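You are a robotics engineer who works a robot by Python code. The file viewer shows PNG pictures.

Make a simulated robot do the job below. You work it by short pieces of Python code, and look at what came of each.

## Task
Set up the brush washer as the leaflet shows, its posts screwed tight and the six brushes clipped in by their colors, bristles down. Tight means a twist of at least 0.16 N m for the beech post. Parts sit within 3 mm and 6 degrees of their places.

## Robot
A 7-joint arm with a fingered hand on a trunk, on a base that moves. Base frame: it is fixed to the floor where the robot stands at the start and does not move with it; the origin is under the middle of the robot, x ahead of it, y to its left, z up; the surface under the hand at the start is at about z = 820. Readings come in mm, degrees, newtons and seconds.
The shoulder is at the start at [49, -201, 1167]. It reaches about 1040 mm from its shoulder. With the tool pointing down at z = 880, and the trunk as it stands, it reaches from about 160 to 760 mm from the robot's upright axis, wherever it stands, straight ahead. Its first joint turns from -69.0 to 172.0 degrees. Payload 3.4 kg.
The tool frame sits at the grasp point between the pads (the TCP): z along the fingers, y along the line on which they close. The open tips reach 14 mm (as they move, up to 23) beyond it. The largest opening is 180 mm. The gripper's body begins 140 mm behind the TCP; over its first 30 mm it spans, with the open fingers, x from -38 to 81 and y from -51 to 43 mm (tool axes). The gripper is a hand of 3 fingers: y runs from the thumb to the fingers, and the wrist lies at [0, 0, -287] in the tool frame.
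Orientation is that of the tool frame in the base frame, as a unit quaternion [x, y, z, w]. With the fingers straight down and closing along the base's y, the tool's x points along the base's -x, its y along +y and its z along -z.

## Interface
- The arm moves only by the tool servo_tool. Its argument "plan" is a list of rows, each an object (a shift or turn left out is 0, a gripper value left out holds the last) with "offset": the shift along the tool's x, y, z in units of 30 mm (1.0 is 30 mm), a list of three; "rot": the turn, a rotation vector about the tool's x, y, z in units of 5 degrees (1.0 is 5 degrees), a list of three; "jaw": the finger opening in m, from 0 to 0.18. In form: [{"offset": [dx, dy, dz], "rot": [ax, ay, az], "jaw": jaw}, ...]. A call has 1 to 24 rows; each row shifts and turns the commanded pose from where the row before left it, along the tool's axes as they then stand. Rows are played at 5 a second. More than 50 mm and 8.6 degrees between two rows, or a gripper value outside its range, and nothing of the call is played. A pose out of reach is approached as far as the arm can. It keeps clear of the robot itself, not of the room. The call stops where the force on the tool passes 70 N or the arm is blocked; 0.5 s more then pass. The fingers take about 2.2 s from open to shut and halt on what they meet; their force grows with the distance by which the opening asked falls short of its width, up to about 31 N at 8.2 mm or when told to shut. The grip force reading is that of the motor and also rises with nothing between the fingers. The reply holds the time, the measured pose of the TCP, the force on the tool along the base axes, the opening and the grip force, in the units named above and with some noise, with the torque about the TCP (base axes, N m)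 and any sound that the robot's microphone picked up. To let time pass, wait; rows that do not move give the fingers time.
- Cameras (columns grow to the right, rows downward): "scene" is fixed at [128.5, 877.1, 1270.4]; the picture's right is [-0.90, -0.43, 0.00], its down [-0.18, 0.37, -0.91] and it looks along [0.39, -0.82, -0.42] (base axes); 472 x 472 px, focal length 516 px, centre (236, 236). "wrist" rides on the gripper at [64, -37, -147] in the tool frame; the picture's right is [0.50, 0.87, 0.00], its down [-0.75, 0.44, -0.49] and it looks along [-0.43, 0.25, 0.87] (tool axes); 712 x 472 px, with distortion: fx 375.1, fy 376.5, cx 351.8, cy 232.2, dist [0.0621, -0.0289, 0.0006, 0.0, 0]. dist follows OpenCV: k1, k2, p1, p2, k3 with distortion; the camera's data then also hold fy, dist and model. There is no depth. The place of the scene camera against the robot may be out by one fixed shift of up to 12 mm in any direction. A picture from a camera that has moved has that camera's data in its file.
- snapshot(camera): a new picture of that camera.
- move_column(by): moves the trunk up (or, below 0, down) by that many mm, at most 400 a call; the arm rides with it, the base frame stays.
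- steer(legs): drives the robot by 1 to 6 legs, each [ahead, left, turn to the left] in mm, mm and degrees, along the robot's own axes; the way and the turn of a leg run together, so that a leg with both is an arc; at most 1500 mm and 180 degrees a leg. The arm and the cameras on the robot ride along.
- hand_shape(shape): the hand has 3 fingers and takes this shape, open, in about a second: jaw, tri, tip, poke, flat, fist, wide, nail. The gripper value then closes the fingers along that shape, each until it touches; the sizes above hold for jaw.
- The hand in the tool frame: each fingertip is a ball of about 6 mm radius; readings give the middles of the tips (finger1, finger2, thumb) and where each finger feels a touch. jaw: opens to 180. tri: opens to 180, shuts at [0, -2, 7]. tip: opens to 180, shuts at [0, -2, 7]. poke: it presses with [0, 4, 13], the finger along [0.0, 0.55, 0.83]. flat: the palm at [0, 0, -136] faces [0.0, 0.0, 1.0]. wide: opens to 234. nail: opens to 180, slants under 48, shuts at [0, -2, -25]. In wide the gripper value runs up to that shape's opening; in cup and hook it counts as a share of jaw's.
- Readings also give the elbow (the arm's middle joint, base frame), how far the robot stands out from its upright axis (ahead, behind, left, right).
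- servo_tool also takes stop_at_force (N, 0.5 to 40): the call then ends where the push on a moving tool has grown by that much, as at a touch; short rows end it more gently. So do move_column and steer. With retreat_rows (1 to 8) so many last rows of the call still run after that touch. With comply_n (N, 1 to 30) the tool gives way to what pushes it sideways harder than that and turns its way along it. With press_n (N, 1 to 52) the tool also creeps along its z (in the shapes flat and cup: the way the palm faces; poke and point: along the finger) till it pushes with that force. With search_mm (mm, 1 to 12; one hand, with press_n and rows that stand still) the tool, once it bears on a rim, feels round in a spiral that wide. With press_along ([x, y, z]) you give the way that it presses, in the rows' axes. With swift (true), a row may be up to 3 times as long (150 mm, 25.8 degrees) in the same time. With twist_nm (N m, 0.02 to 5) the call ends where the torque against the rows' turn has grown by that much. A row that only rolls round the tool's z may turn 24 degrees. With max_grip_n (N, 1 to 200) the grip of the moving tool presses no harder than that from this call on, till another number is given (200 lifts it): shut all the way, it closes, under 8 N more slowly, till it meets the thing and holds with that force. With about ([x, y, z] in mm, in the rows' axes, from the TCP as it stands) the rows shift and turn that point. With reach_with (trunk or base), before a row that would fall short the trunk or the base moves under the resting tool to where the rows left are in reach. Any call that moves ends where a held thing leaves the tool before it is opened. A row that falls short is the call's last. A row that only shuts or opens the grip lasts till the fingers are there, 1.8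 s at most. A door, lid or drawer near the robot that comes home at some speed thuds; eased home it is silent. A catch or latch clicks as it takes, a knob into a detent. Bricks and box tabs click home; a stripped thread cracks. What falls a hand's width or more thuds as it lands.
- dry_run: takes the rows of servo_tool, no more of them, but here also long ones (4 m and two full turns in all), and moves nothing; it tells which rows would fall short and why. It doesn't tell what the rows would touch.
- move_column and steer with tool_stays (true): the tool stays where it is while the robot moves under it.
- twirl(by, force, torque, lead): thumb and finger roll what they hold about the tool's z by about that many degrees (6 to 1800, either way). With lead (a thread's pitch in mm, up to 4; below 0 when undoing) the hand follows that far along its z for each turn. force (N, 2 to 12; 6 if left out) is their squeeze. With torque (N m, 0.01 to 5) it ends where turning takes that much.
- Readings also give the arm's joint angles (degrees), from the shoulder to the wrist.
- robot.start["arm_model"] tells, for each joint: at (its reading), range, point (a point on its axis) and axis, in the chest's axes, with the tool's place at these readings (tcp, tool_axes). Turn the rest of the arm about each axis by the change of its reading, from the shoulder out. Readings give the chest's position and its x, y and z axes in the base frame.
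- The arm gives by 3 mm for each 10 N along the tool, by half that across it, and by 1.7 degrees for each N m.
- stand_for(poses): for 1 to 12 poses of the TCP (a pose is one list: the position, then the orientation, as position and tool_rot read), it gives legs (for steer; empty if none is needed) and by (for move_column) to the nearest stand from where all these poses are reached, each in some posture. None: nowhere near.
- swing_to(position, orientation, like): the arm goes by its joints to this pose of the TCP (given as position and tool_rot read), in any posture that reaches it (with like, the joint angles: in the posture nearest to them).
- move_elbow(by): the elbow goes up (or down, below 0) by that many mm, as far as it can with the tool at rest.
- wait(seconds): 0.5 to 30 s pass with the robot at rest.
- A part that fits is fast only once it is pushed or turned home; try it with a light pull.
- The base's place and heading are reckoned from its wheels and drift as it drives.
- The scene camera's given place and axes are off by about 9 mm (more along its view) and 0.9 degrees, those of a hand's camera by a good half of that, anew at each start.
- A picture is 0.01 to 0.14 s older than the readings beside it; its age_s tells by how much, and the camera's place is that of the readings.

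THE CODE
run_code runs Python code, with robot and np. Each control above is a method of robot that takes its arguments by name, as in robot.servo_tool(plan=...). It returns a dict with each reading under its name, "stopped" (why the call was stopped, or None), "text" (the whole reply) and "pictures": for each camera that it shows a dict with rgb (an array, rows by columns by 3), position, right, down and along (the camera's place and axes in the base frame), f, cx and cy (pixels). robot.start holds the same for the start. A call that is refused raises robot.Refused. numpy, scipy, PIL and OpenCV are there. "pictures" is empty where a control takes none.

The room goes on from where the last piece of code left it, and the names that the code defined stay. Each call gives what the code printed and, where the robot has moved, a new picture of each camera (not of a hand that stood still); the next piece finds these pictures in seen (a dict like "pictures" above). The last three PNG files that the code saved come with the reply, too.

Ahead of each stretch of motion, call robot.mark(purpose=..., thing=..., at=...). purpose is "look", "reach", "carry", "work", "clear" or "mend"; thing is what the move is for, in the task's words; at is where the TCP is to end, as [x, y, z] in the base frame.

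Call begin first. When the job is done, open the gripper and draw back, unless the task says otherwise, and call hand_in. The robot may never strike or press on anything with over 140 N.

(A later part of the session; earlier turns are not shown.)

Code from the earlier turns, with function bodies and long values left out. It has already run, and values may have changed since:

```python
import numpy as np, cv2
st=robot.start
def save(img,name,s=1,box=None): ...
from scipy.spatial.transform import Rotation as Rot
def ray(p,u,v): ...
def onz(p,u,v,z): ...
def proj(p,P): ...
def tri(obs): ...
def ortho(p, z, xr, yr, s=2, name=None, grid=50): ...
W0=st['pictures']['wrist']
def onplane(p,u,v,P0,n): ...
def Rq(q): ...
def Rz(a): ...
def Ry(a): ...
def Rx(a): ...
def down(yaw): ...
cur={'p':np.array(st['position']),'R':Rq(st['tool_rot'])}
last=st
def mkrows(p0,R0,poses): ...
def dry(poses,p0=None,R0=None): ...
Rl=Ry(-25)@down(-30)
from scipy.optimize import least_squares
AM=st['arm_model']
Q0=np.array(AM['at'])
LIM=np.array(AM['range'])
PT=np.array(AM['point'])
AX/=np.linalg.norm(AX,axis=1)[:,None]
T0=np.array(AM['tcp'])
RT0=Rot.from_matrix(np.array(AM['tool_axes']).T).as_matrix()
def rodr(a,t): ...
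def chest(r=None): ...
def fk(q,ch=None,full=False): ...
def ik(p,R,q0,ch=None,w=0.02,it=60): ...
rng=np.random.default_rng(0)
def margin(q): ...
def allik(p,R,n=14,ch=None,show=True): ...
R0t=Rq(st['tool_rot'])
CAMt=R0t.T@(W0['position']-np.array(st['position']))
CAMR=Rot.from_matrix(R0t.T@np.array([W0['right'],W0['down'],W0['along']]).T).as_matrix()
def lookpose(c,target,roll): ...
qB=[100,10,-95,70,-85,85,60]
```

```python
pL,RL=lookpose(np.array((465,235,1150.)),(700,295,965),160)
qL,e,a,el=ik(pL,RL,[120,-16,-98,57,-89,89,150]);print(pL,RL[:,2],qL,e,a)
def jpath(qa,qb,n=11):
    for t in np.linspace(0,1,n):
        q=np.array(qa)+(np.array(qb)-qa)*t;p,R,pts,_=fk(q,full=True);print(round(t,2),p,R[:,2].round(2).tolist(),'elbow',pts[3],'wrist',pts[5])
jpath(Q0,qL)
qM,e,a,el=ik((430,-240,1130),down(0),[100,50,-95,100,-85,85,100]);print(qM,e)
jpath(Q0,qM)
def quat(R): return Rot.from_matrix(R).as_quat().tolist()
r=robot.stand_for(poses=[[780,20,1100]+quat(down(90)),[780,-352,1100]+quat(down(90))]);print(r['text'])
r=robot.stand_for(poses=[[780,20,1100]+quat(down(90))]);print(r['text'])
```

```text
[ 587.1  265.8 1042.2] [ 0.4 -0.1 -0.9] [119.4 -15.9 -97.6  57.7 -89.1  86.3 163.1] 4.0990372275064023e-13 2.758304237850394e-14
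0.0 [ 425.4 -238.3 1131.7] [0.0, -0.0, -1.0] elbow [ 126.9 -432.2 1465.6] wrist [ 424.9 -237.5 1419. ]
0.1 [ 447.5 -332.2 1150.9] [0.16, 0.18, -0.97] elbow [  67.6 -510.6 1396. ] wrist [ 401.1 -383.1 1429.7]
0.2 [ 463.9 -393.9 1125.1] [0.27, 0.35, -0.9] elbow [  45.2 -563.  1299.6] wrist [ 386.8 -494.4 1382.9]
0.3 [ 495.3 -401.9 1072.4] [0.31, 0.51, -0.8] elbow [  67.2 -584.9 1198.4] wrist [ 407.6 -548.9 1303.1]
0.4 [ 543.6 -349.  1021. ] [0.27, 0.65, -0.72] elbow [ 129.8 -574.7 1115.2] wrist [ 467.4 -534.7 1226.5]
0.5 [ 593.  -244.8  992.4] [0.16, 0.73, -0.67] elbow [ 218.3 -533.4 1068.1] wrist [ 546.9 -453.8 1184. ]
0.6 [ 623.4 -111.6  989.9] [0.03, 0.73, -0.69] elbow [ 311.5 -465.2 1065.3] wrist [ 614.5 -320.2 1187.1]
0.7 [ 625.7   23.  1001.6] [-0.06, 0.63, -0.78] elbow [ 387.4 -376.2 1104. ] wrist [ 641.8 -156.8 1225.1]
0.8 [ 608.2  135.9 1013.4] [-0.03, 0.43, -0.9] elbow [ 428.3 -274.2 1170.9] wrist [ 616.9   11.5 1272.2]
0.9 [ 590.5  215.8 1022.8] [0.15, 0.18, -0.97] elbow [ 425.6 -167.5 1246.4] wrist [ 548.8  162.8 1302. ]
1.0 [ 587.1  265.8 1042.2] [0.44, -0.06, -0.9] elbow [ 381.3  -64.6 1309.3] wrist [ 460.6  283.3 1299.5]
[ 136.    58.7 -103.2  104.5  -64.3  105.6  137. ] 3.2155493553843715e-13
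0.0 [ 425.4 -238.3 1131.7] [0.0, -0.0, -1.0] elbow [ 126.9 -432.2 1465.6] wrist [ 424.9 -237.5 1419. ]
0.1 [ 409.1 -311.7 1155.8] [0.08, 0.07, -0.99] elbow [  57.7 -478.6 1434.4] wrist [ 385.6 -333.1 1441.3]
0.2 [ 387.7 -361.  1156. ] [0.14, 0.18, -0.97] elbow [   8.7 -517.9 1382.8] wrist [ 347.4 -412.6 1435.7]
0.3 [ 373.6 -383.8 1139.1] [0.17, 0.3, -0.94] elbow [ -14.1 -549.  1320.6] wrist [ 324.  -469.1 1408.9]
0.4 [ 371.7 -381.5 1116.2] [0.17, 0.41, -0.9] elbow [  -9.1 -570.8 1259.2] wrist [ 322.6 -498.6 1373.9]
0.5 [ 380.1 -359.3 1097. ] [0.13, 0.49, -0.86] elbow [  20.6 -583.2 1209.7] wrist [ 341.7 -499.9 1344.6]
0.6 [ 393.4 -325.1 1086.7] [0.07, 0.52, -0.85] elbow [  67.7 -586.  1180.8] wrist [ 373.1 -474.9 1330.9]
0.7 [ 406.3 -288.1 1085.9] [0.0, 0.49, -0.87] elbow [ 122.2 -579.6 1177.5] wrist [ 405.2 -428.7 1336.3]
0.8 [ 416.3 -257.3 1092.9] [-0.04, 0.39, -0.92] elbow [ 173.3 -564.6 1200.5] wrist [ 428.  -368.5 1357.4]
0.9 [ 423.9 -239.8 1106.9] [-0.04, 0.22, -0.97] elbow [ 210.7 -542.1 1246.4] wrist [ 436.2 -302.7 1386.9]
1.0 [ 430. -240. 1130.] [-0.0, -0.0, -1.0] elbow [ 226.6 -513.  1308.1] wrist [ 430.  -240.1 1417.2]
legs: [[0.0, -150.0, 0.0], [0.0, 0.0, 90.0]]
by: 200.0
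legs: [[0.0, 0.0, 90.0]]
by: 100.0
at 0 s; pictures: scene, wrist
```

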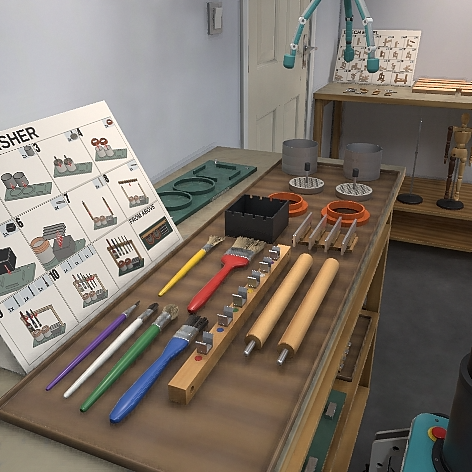

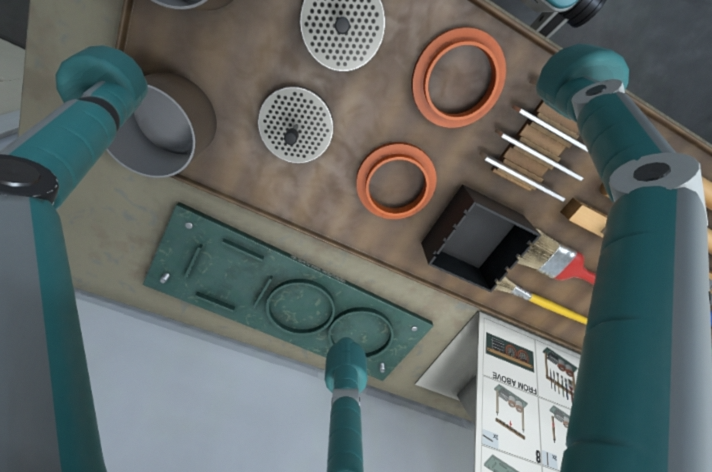

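```python
pM=np.array((490,-20,1130.));RM=Ry(-6)@down(0)
qM,e,a,el=ik(pM,RM,[120,20,-98,90,-85,85,140]);print(qM,e)
jpath(Q0,qM)
q=qM
from scipy.spatial.transform import Slerp
for t in np.linspace(0,1,6):
    R=Slerp([0,1],Rot.from_matrix([RM,RL]))(t).as_matrix();q,e,a,el=ik(pM+(pL-pM)*t,R,q);print(q,round(e,1))
```

```text
[ 136.7   27.3 -107.4   93.6  -59.2   88.6  151.1] 1.8198773652309366e-13
0.0 [ 425.4 -238.3 1131.7] [0.0, -0.0, -1.0] elbow [ 126.9 -432.2 1465.6] wrist [ 424.9 -237.5 1419. ]
0.1 [ 422.4 -310.5 1155.1] [0.12, 0.15, -0.98] elbow [  58.8 -492.9 1418.7] wrist [ 388.6 -352.8 1437.2]
0.2 [ 417.2 -353.5 1150.5] [0.2, 0.31, -0.93] elbow [  20.  -540.  1348.3] wrist [ 358.4 -442.9 1417.1]
0.3 [ 423.3 -360.6 1130.1] [0.24, 0.47, -0.85] elbow [  17.8 -571.2 1270.1] wrist [ 353.  -496.5 1373.2]
0.4 [ 442.3 -332.  1109.9] [0.22, 0.61, -0.76] elbow [  51.5 -585.1 1201.6] wrist [ 377.8 -507.4 1328. ]
0.5 [ 465.8 -274.6 1100.7] [0.15, 0.7, -0.7] elbow [ 112.7 -581.3 1157.7] wrist [ 423.4 -475.6 1301.5]
0.6 [ 482.9 -200.7 1103.7] [0.04, 0.72, -0.69] elbow [ 187.4 -560.6 1147.9] wrist [ 471.5 -407.2 1303. ]
0.7 [ 487.6 -125.3 1112.3] [-0.06, 0.65, -0.75] elbow [ 259.  -524.6 1174.6] wrist [ 503.6 -313.4 1328.8]
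0.8 [ 483.5  -63.2 1118.5] [-0.09, 0.5, -0.86] elbow [ 312.1 -475.6 1232.5] wrist [ 509.5 -208.2 1365.1]
0.9 [ 481.1  -26.2 1121.3] [-0.04, 0.28, -0.96] elbow [ 335.3 -416.4 1310.4] wrist [ 491.2 -106.2 1396.9]
1.0 [ 490.  -20. 1130.] [0.1, 0.0, -0.99] elbow [ 323.4 -350.  1393.7] wrist [ 460.   -20.1 1415.7]
[ 137.    27.3 -107.9   93.7  -59.    88.3  150.9] 0.0
[ 136.    18.9 -108.5   90.2  -61.4   83.8  154.8] 0.0
[ 134.5   10.3 -108.6   85.1  -64.5   80.8  158.3] 0.0
[ 131.6    1.7 -107.4   78.1  -69.2   80.1  161.3] 0.0
[ 126.7   -6.9 -104.1   69.1  -76.8   82.   163.4] 0.0
[120.2 -16.  -98.8  57.7 -87.7  85.5 163.1] 0.0
at 0 s; pictures: none, as the robot has not moved
```

```python
PICS=[];LOG=[]
def upd(r,quiet=False):
    global last
    last=r
    if not quiet:
        print('t',r['time_s'],'stop',r['stopped'],'p',r['position'],'F',r['force'],'T',r['wrist_torque'],'open',r['opening'],'gf',r['gripper_force'],'q',r['joint angles'])
        known={'stopped','text','time_s','position','tool_rot','force','wrist_torque','opening','gripper_force','shape','fingertips','joint angles','elbow','trunk travel left (down, up)','robot x, y, heading','stands out','chest position','chest axes','pictures'}
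        for k in r:
            if k not in known: print('  ',k,':',r[k])
    LOG.append({k:v for k,v in r.items() if k!='pictures'})
    return r
def sync():
    cur['p']=np.array(last['position']);cur['R']=Rq(last['tool_rot'])
def snap(tag,cam='wrist'):
    r=robot.snapshot(camera=cam);p=r['pictures'][cam];p=dict(p);p['tag']=tag;p['cam']=cam
    p['tp']=np.array(r.get('position',last['position']));p['tq']=np.array(r.get('tool_rot',last['tool_rot']));PICS.append(p);return p
w0=snap('start')
robot.mark(purpose='look',thing='leaflet',at=pL.round().tolist())
r=upd(robot.swing_to(position=pM.tolist(),orientation=quat(RM),like=[125,30,-100,93,-68,95,150]));print(r['text'])
cur['p']=pM.copy();cur['R']=RM.copy()
w1=snap('mid');print({k:v for k,v in w1.items() if k!='rgb'})
save(w1['rgb'],'a.png',2)
```

```text
Traceback (most recent call last):
  File "code9", line 20, in <module>
    r=upd(robot.swing_to(position=pM.tolist(),orientation=quat(RM),like=[125,30,-100,93,-68,95,150]));print(r['text'])
          ~~~~~~~~~~~~~~^^^^^^^^^^^^^^^^^^^^^^^^^^^^^^^^^^^^^^^^^^^^^^^^^^^^^^^^^^^^^^^^^^^^^^^^^^^^
Refused: it found no way there; nothing moved
at 0 s; pictures: scene, wrist
```

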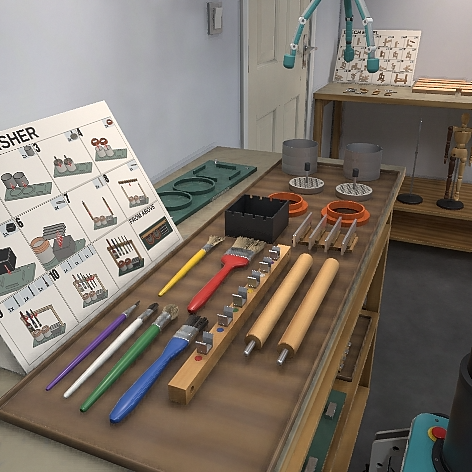

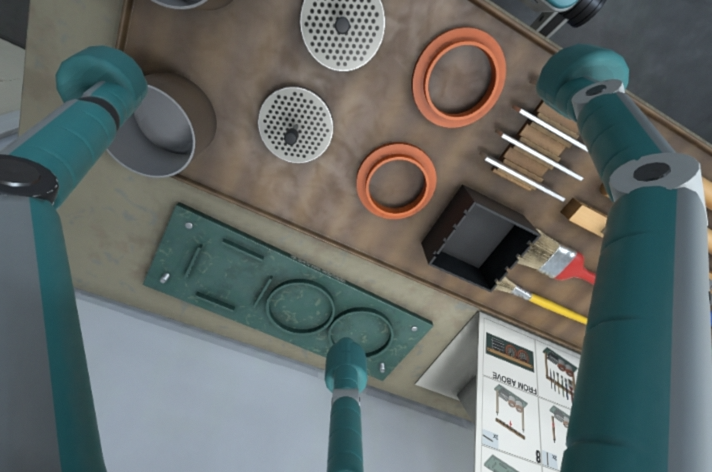

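```python
done=False
for P,tilt in (((490,-20,1130),-6),((510,-20,1080),-8),((520,-60,1060),-8)):
    pM=np.array(P,float);RM=Ry(tilt)@down(0)
    qM,e,a,el=ik(pM,RM,[125,20,-98,90,-85,85,140]);print(qM)
    try:
        r=upd(robot.swing_to(position=pM.tolist(),orientation=quat(RM),like=qM.tolist()));print(r['text']);done=True;break
    except robot.Refused as ex: print('refused',ex)
if done:
    cur['p']=pM.copy();cur['R']=RM.copy()
    w1=snap('mid');print({k:v for k,v in w1.items() if k!='rgb'})
    save(w1['rgb'],'a.png',2)
```

```text
[ 136.7   27.3 -107.5   93.6  -59.2   88.6  151.1]
refused it found no way there; nothing moved
[ 131.2   28.  -106.9   96.   -66.1   84.8  153.3]
refused it found no way there; nothing moved
[ 127.7   33.7 -105.3   98.2  -70.4   86.   151.1]
refused it found no way there; nothing moved
at 0 s; pictures: scene, wrist
```

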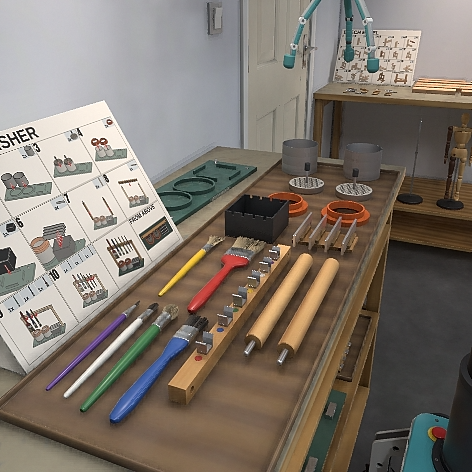

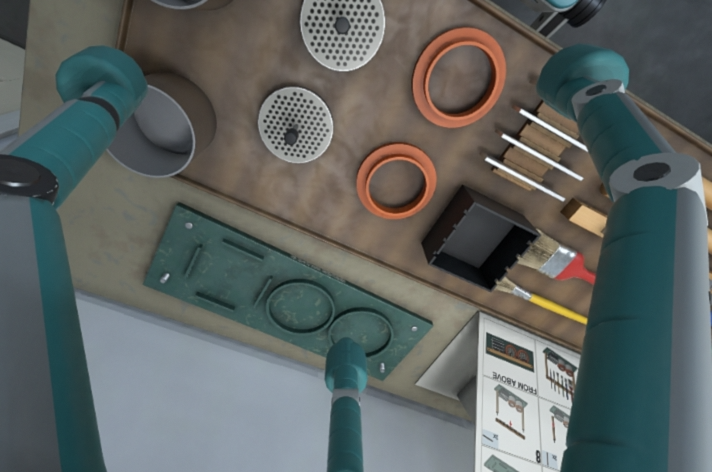

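```python
def ikfix(p,R,q0,j,val,ch=None):
    idx=[i for i in range(7) if i!=j]
    def f(x):
        q=np.zeros(7);q[idx]=x;q[j]=val;pp,RR=fk(q,ch)
        return np.r_[pp-p,300*Rot.from_matrix(R@RR.T).as_rotvec()]
    s=least_squares(f,np.clip(np.array(q0,float)[idx],LIM[idx,0]+.1,LIM[idx,1]-.1),bounds=(LIM[idx,0],LIM[idx,1]))
    q=np.zeros(7);q[idx]=s.x;q[j]=val;return q,np.linalg.norm(s.fun)
pM=np.array((510,-40,1060.));RM=Ry(-10)@down(0)
cands=[]
for j1 in (120,110,100,90,80,70):
    q,e=ikfix(pM,RM,[j1,30,-90,95,-85,90,140],0,j1);print(q,round(e,1),fk(q,full=True)[2][3]);cands.append(q)
jpath(Q0,cands[2])
```

```text
[120.   32.6 -93.7 100.2 -77.3  91.9 157.4] 0.0 [ 360.7 -381.  1306.2]
[110.   32.  -80.6 100.  -84.1 100.9 158.9] 0.0 [ 380.3 -377.3 1257.6]
[100.   29.4 -67.3  99.9 -91.5 110.5 159.3] 0.0 [ 397.  -363.7 1206.4]
[ 90.   28.8 -56.  102.6 -98.2 115.  157.8] 22.1 [ 399.5 -362.4 1150.9]
[  80.    30.3  -46.4  107.4 -103.4  115.   154.8] 58.7 [ 386.5 -374.8 1096. ]
[  70.    31.2  -36.9  112.5 -108.3  115.   150.9] 92.7 [ 366.5 -383.3 1043.7]
0.0 [ 425.4 -238.3 1131.7] [0.0, -0.0, -1.0] elbow [ 126.9 -432.2 1465.6] wrist [ 424.9 -237.5 1419. ]
0.1 [ 417.9 -309.7 1142.7] [0.07, 0.08, -0.99] elbow [  74.5 -490.6 1420.3] wrist [ 396.4 -332.7 1428.2]
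0.2 [ 407.8 -357.8 1129.2] [0.12, 0.18, -0.98] elbow [  42.4 -536.5 1356.8] wrist [ 372.8 -408.6 1409.7]
0.3 [ 405.3 -377.9 1099.4] [0.14, 0.28, -0.95] elbow [  35.7 -568.  1284.4] wrist [ 364.7 -457.8 1372.3]
0.4 [ 414.8 -369.4 1064.6] [0.13, 0.37, -0.92] elbow [  56.  -583.8 1213.4] wrist [ 376.8 -475.6 1328.8]
0.5 [ 434.2 -335.7 1035.4] [0.1, 0.43, -0.9] elbow [ 100.4 -583.1 1154.3] wrist [ 406.3 -460.5 1292.6]
0.6 [ 458.  -283.1 1018.1] [0.05, 0.46, -0.89] elbow [ 162.4 -566.1 1115.3] wrist [ 444.3 -413.9 1273.5]
0.7 [ 479.9 -219.8 1014.5] [0.01, 0.42, -0.91] elbow [ 233.1 -533.8 1101.6] wrist [ 478.3 -340.7 1275. ]
0.8 [ 495.8 -153.9 1022.3] [-0.0, 0.33, -0.94] elbow [ 302.  -487.8 1114.6] wrist [ 496.5 -248.  1293.7]
0.9 [ 505.2  -92.5 1038.3] [0.05, 0.18, -0.98] elbow [ 359.3 -430.2 1151.6] wrist [ 490.9 -144.6 1320.4]
1.0 [ 510.  -40. 1060.] [0.17, 0.0, -0.98] elbow [ 397.  -363.7 1206.4] wrist [ 460.1  -40.1 1342.9]
at 0 s; pictures: none, as the robot has not moved
```

```python
done=False
for P,tilt,yaw,j1 in (((510,-40,1040),-10,0,105),((510,-40,1040),-10,30,105),((480,-150,1020),0,30,105),((450,-250,1020),0,30,105)):
    pM=np.array(P,float);RM=Ry(tilt)@down(yaw)
    qM,e=ikfix(pM,RM,[j1,30,-90,95,-85,90,140],0,j1);print(qM,e)
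    try:
        r=upd(robot.swing_to(position=pM.tolist(),orientation=quat(RM),like=qM.tolist()));print(r['text']);done=True;break
    except robot.Refused as ex: print('refused',ex)
if done:
    cur['p']=pM.copy();cur['R']=RM.copy()
    w1=snap('mid');print({k:v for k,v in w1.items() if k!='rgb'})
    save(w1['rgb'],'a.png',2)
```

```text
[105.   31.8 -77.  101.3 -87.9 102.6 159.7] 8.097419008419655e-11
refused it found no way there; nothing moved
[105.   31.8 -77.  101.3 -87.9 102.6 129.7] 1.744902255919047e-13
refused it found no way there; nothing moved
[105.   47.2 -81.3 103.9 -79.7 103.6 118.4] 1.7796002190961053e-10
t 5.4 stop None p [479.8, -149.7, 1019.6] F [-1.3, -0.6, -0.5] T [-0.02, -0.02, -0.02] open 180.0 gf 0.1 q [104.1, 46.4, -79.2, 104.1, -80.0, 104.9, 119.7]
time_s: 5.4
position: [479.8, -149.7, 1019.6]
tool_rot: [-0.258, 0.966, 0.002, -0.001]
force: [-1.3, -0.6, -0.5]
wrist_torque: [-0.02, -0.02, -0.02]
opening: 180.0
gripper_force: 0.1
shape: jaw
fingertips: [[83.9, 48.7, 7.4], [-82.0, 47.8, 6.8], [-0.5, -96.1, 7.1]]
joint angles: [104.1, 46.4, -79.2, 104.1, -80.0, 104.9, 119.7]
elbow: [332.2, -460.9, 1212.4]
trunk travel left (down, up): [-275.0, 267.0]
robot x, y, heading: [0.0, -0.7, 0.2]
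stands out: [590.0, 256.0, 238.0, 540.0]
chest position: [33.9, -5.6, 1167.1]
chest axes: [[0.9948, 0.0005, -0.1015], [0.0, 1.0, 0.0041], [0.1015, -0.0041, 0.9948]]
{'position': array([ 444.4, -215. , 1166.5]), 'right': array([-0.9,  0.5,  0. ]), 'down': array([0.4, 0.8, 0.5]), 'along': array([ 0.2,  0.4, -0.9]), 'f': 375.1, 'cx': 351.8, 'cy': 232.2, 'fy': 376.5, 'dist': array([ 0.1, -0. ,  0. ,  0. ,  0. ]), 'model': 'radial', 'age_s': 0.032, 'tag': 'mid', 'cam': 'wrist', 'tp': array([ 479.8, -149.7, 1019.6]), 'tq': array([-0.3,  1. ,  0. , -0. ])}
at 5 s; pictures: scene, wrist, a.png
```

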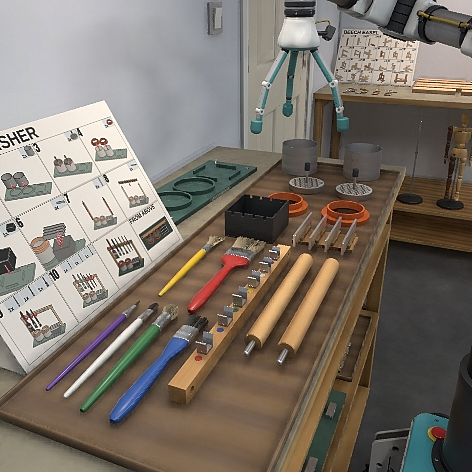

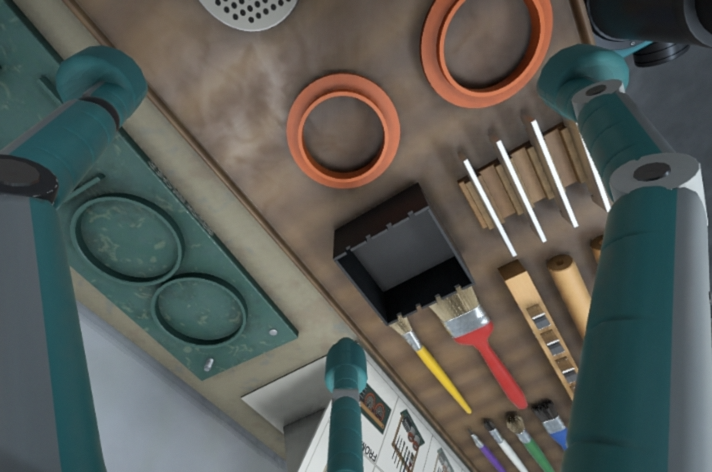

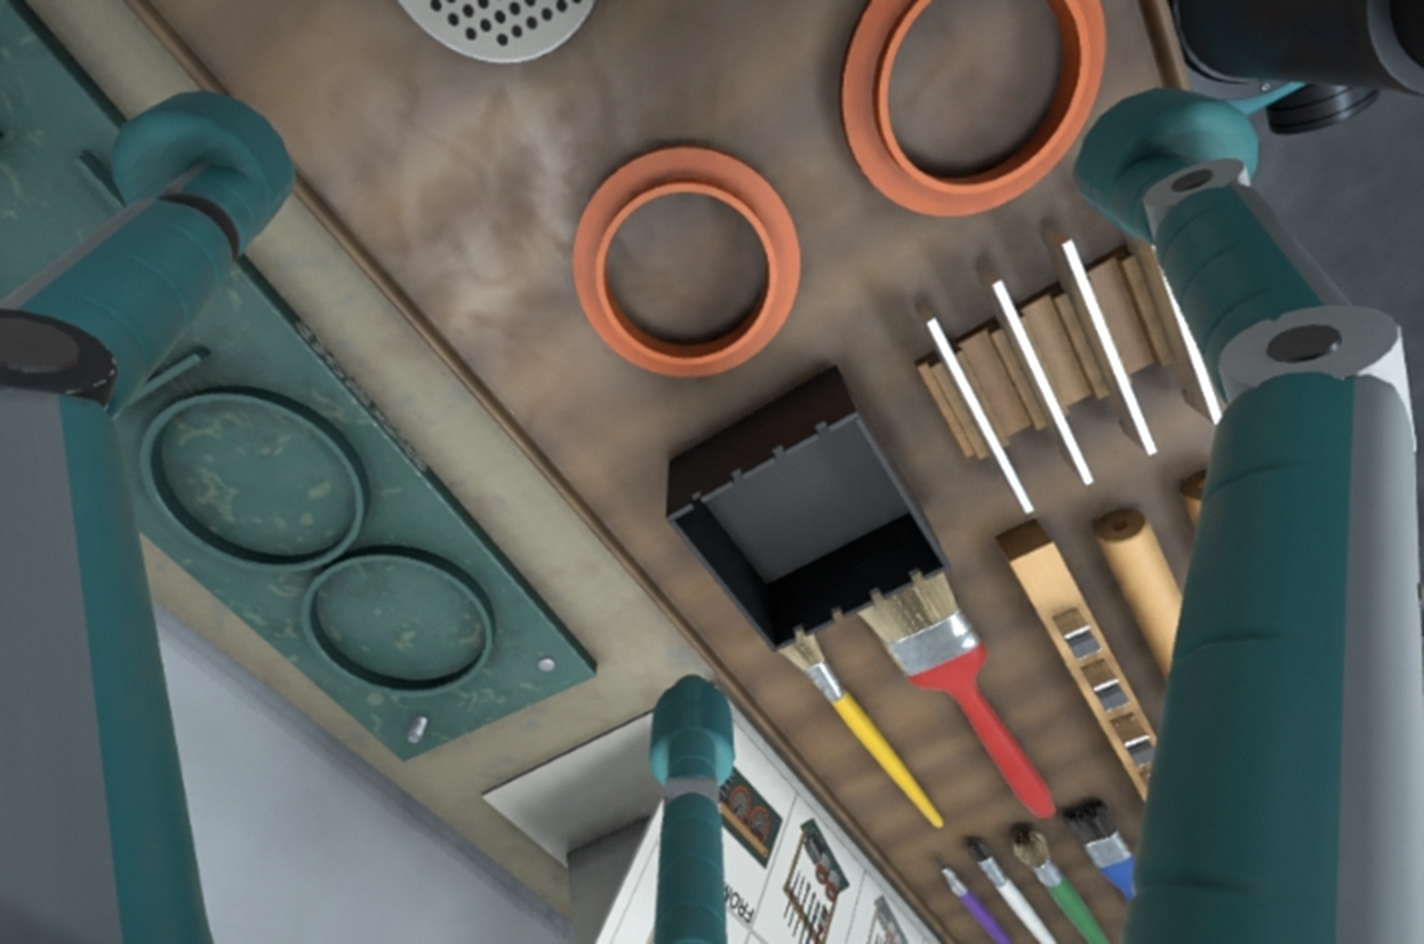

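```python
def path(wps,v=42,w=7.5,blend=25,vend=None,p0=None,R0=None,jaw0=None,acc=16):
    """wps: list of (p,R[,jaw]); returns sampled poses with rounded corners and eased ends"""
    P=[np.array(cur['p'] if p0 is None else p0,float)];Rs=[cur['R'] if R0 is None else R0];J=[cur.get('jaw',180) if jaw0 is None else jaw0];anyj=False
    for x in wps:
        P.append(np.array(x[0],float));Rs.append(x[1] if len(x)>1 and x[1] is not None else Rs[-1])
        if len(x)>2 and x[2] is not None: J.append(x[2]);anyj=True
        else: J.append(J[-1])
    L=[max(np.linalg.norm(P[i+1]-P[i]),np.degrees(Rot.from_matrix(Rs[i].T@Rs[i+1]).magnitude())*v/w,1e-3) for i in range(len(P)-1)]
    S=np.r_[0,np.cumsum(L)];sl=Slerp(S,Rot.from_matrix(np.array(Rs)));P=np.array(P)
    def at(s):
        b=min(blend,s,S[-1]-s);ss=np.clip(s+np.linspace(-b,b,9),0,S[-1])
        return np.array([np.interp(ss,S,P[:,k]).mean() for k in range(3)]),sl(ss).mean().as_matrix(),float(np.interp(s,S,J))
    ve=vend or acc*0.6
    for n in range(1,400):
        k=np.arange(n);sp=np.minimum(np.minimum(v,acc*(k+1.)),ve+acc*(n-1-k))
        if sp.sum()>=S[-1]:break
    ss=np.cumsum(sp)/sp.sum()*S[-1];out=[]
    for s in ss:
        p,R,j=at(min(s,S[-1]));out.append((p,R,j if anyj else None))
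    return out
def play(poses,quiet=False,**kw):
    n=len(poses);nc=int(np.ceil(n/24));r=None
    for ch in np.array_split(np.arange(n),nc):
        ps=[poses[i] for i in ch]
        r=robot.servo_tool(plan=mkrows(cur['p'],cur['R'],ps),**kw);upd(r,quiet or (ch[-1]!=n-1 and not r['stopped']))
        for x in ps:
            if len(x)>2 and x[2] is not None: cur['jaw']=x[2]
        if r['stopped'] or 'press_n' in kw or 'comply_n' in kw:
            sync()
            if r['stopped']: print('STOPPED',r['stopped']);return r
        else:
            cur['p'],cur['R']=np.array(ps[-1][0],float),ps[-1][1]
    e=np.array(r['position'])-cur['p'];ea=Rot.from_matrix(Rq(r['tool_rot'])@cur['R'].T).as_rotvec(degrees=True)
    if not quiet: print('  err',e,ea,'rows',n)
    return r
def go(wps,v=42,w=7.5,blend=25,vend=None,acc=16,**kw): return play(path(wps,v,w,blend,vend,acc=acc),**kw)
def chk(wps,q=None,ch=None,verbose=False,**kw):
    q=np.array(last['joint angles'] if q is None else q);worst=0;mm=999
    for p,R,j in path(wps,**kw):
        q,e,a,el=ik(p,R,q,ch,it=14);worst=max(worst,e,a*5);mm=min(mm,margin(q))
        if verbose: print(p,q,round(e,1),el)
    print('chk worst',round(worst,1),'margin',round(mm,1),'end q',q);return q
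cur['jaw']=180
wp=[((520,80,1060),Ry(-10)@down(15)),(pL,RL)]
chk(wp);dry(path(wp))
```

```text
chk worst 0.0 margin 6.5 end q [ 123.3  -16.5 -103.1   57.9  -82.5   82.6  163. ]
every row is in reach
fingertips at the last pose, as now bent (base frame): [[517.0, 312.0, 997.0], [666.0, 314.0, 1070.0], [589.0, 169.0, 1042.0]]
at 5 s; pictures: scene, wrist
```

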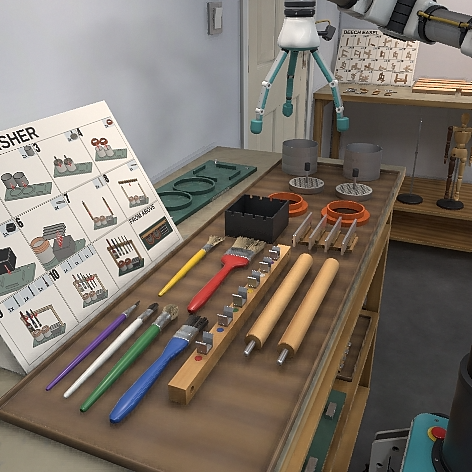

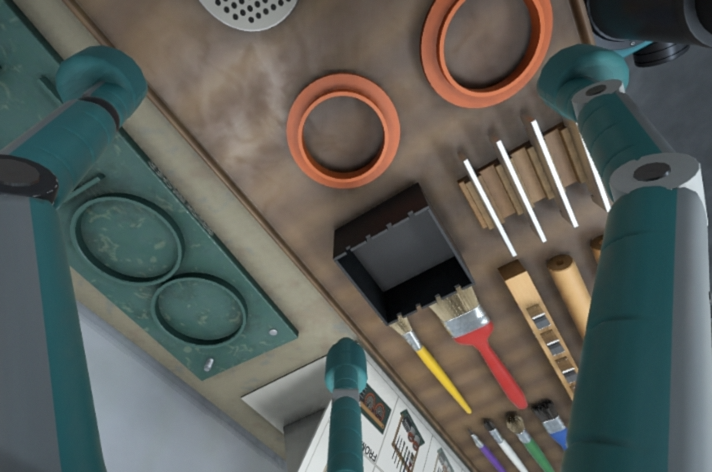

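```python
robot.mark(purpose='look',thing='leaflet',at=pL.round().tolist())
go([((490,130,1050),down(30))])
w2=snap('brushes')
go([(pL,RL)])
w3=snap('leaflet')
save(w2['rgb'],'a.png',2);save(np.rot90(w3['rgb'],2),'b.png',2.4)
```

```text
t 7.6 stop None p [490.8, 129.5, 1051.4] F [0.2, 0.9, -0.1] T [0.02, 0.0, -0.03] open 180.0 gf 0.0 q [111.8, 6.3, -84.4, 77.7, -75.9, 100.4, 133.6]
   joints allow a turn about the tool's z of : [40.0, -300.0]
  err [ 0.8 -0.5  1.4] [ 0.1  0.3 -0.1] rows 9
t 10.2 stop None p [587.5, 266.8, 1041.6] F [0.2, 0.5, -0.2] T [0.0, -0.04, 0.01] open 180.0 gf 0.0 q [117.9, -15.7, -92.7, 58.0, -93.7, 89.8, 163.3]
   joints allow a turn about the tool's z of : [10.0, -330.0]
  err [ 0.4  1.  -0.6] [0.1 0.1 0. ] rows 8
at 10 s; pictures: scene, wrist, a.png, b.png
```

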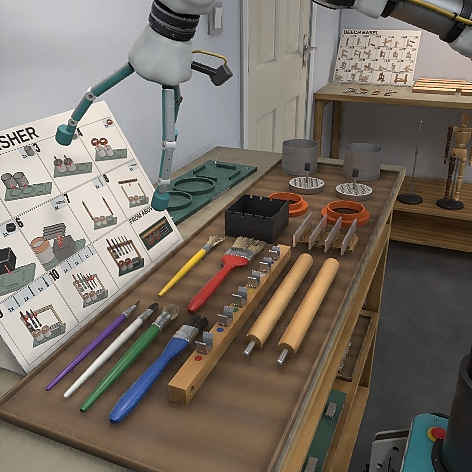

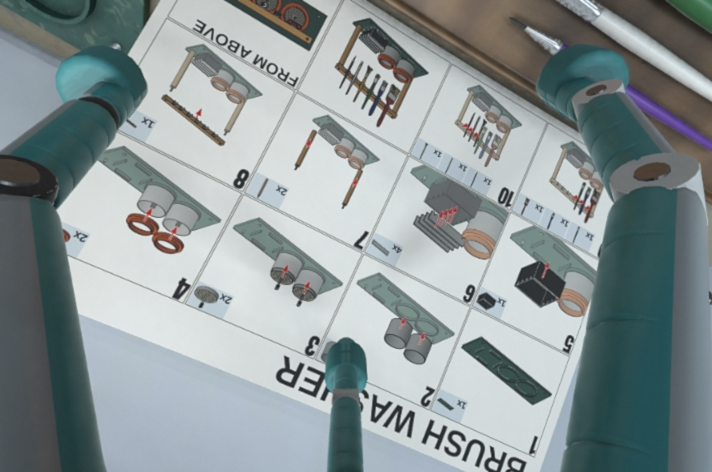

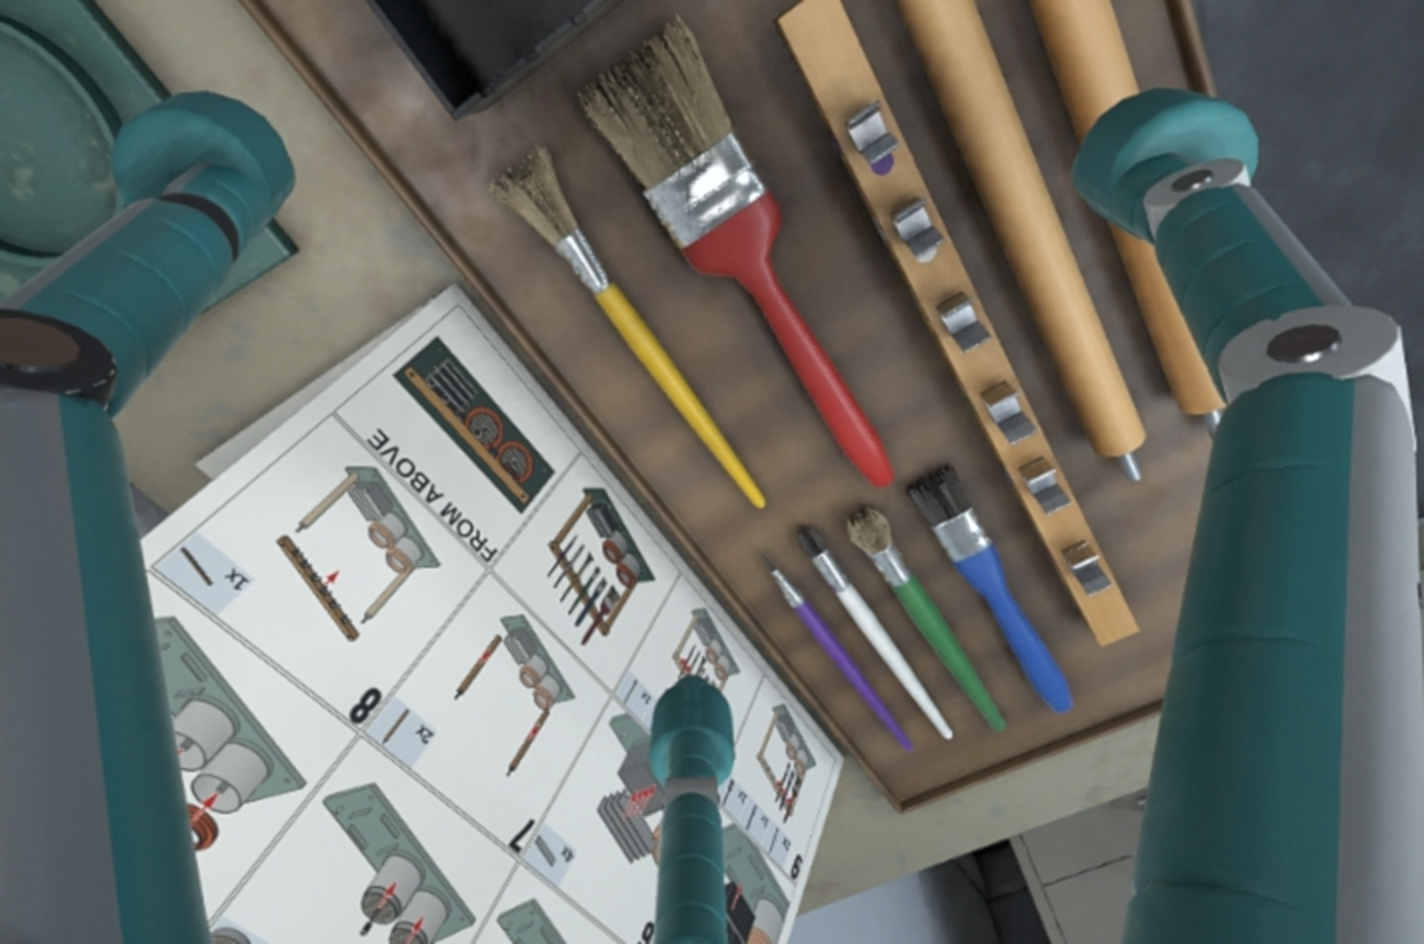

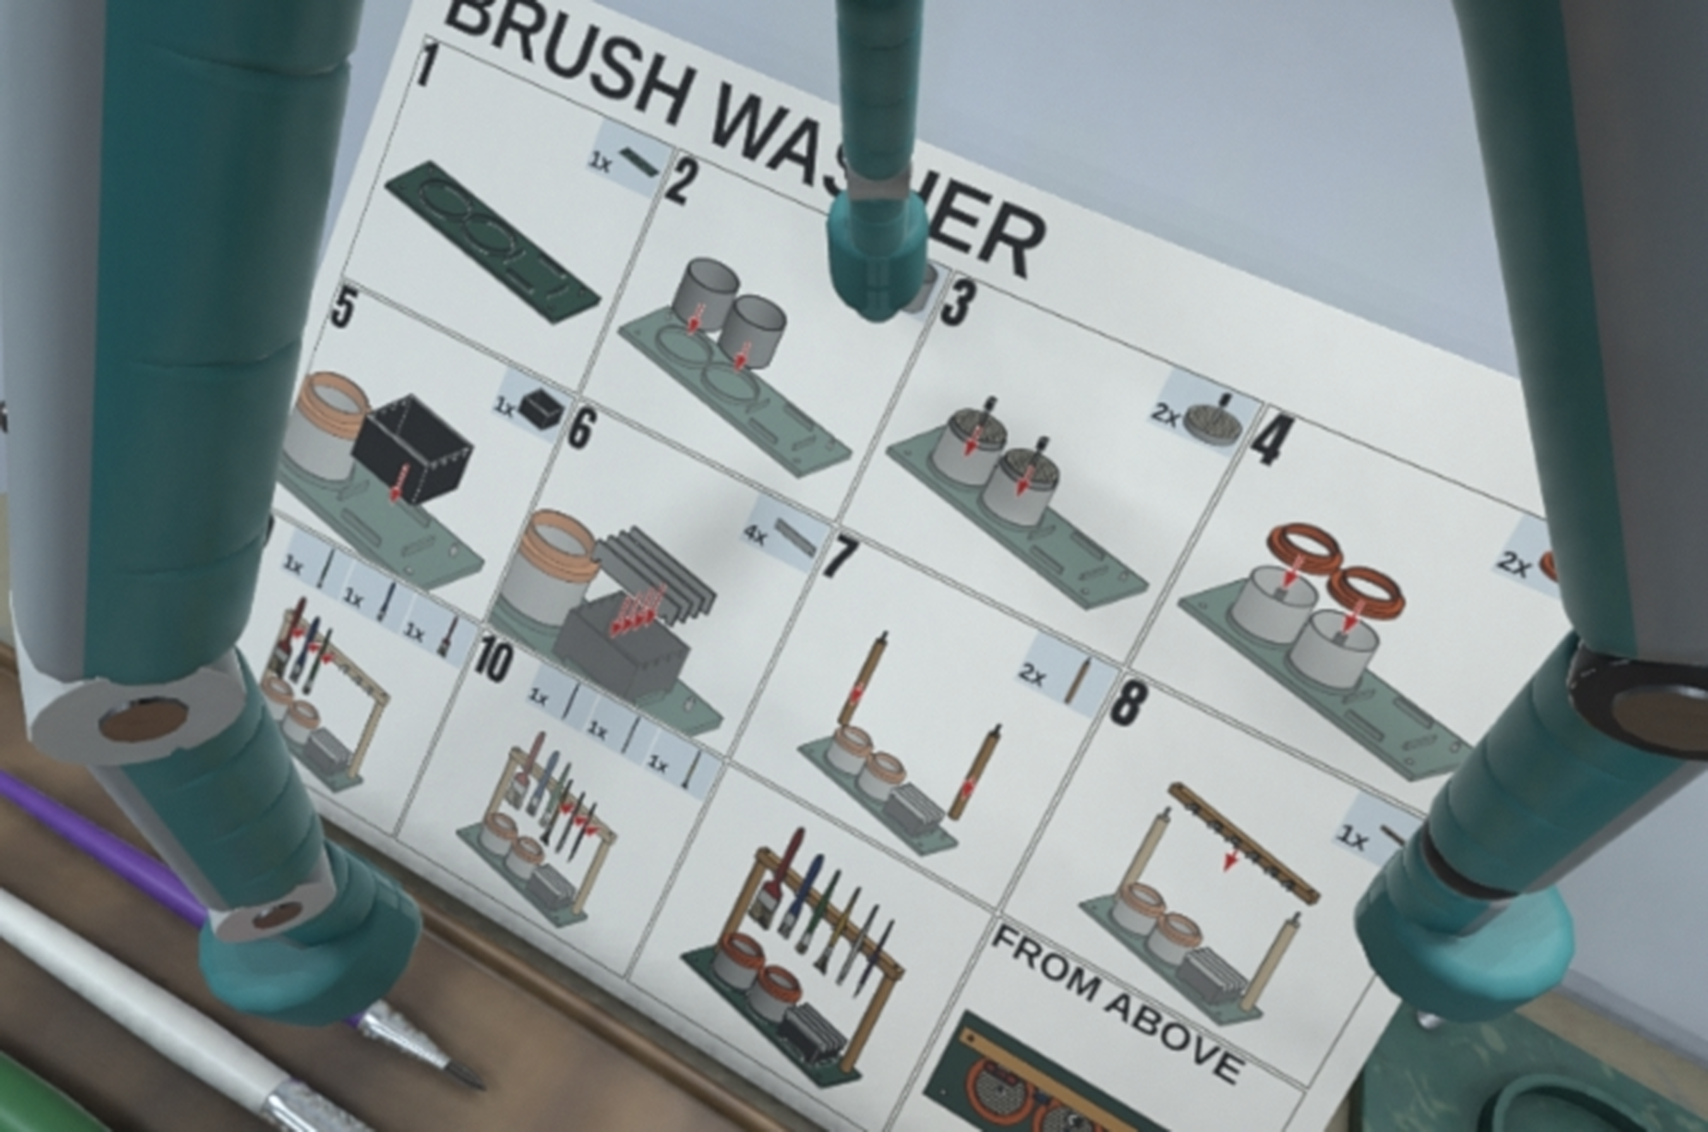

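```python
def avg(tag,cam='wrist',n=5):
    ps=[robot.snapshot(camera=cam)['pictures'][cam] for i in range(n)]
    p=dict(ps[0]);p['rgb']=np.mean([x['rgb'].astype(float) for x in ps],0).round().astype(np.uint8)
    for k in('position','right','down','along'):p[k]=np.mean([x[k] for x in ps],0)
    p['tag']=tag;p['cam']=cam;p['tp']=np.array(last['position']);p['tq']=np.array(last['tool_rot']);PICS.append(p);return p
w3=avg('leaflet')
def sharp(im,s=2.5,a=1.2):
    im=np.asarray(im).astype(np.float32);return np.clip(im+a*(im-cv2.GaussianBlur(im,(0,0),s)),0,255).astype(np.uint8)
def planeview(p,O,U,V,wmm,hmm,s):
    u=(np.arange(int(wmm*s))+.5)/s;v=(np.arange(int(hmm*s))+.5)/s
    P=np.array(O,float)+u[None,:,None]*np.array(U)+v[:,None,None]*np.array(V)
    uv=proj(p,P).astype(np.float32);return cv2.remap(np.ascontiguousarray(p['rgb']),uv[...,0],uv[...,1],cv2.INTER_LANCZOS4)
Ul=np.array([0.045,-0.999,0]);Vl=np.array([-0.55,-0.025,-0.835]);Ob=np.array([590,520,822.])
im=planeview(w3,Ob-Vl*330,Ul,Vl,450,340,3.6);save(sharp(im,4),'a.png')
im=planeview(w3,Ob-Vl*115+Ul*100,Ul,Vl,240,110,7);save(sharp(im,7),'b.png')
im=planeview(w3,Ob-Vl*300+Ul*210,Ul,Vl,240,110,7);save(sharp(im,7),'c.png')
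```

```text
at 10 s; pictures: a.png, b.png, c.png
```

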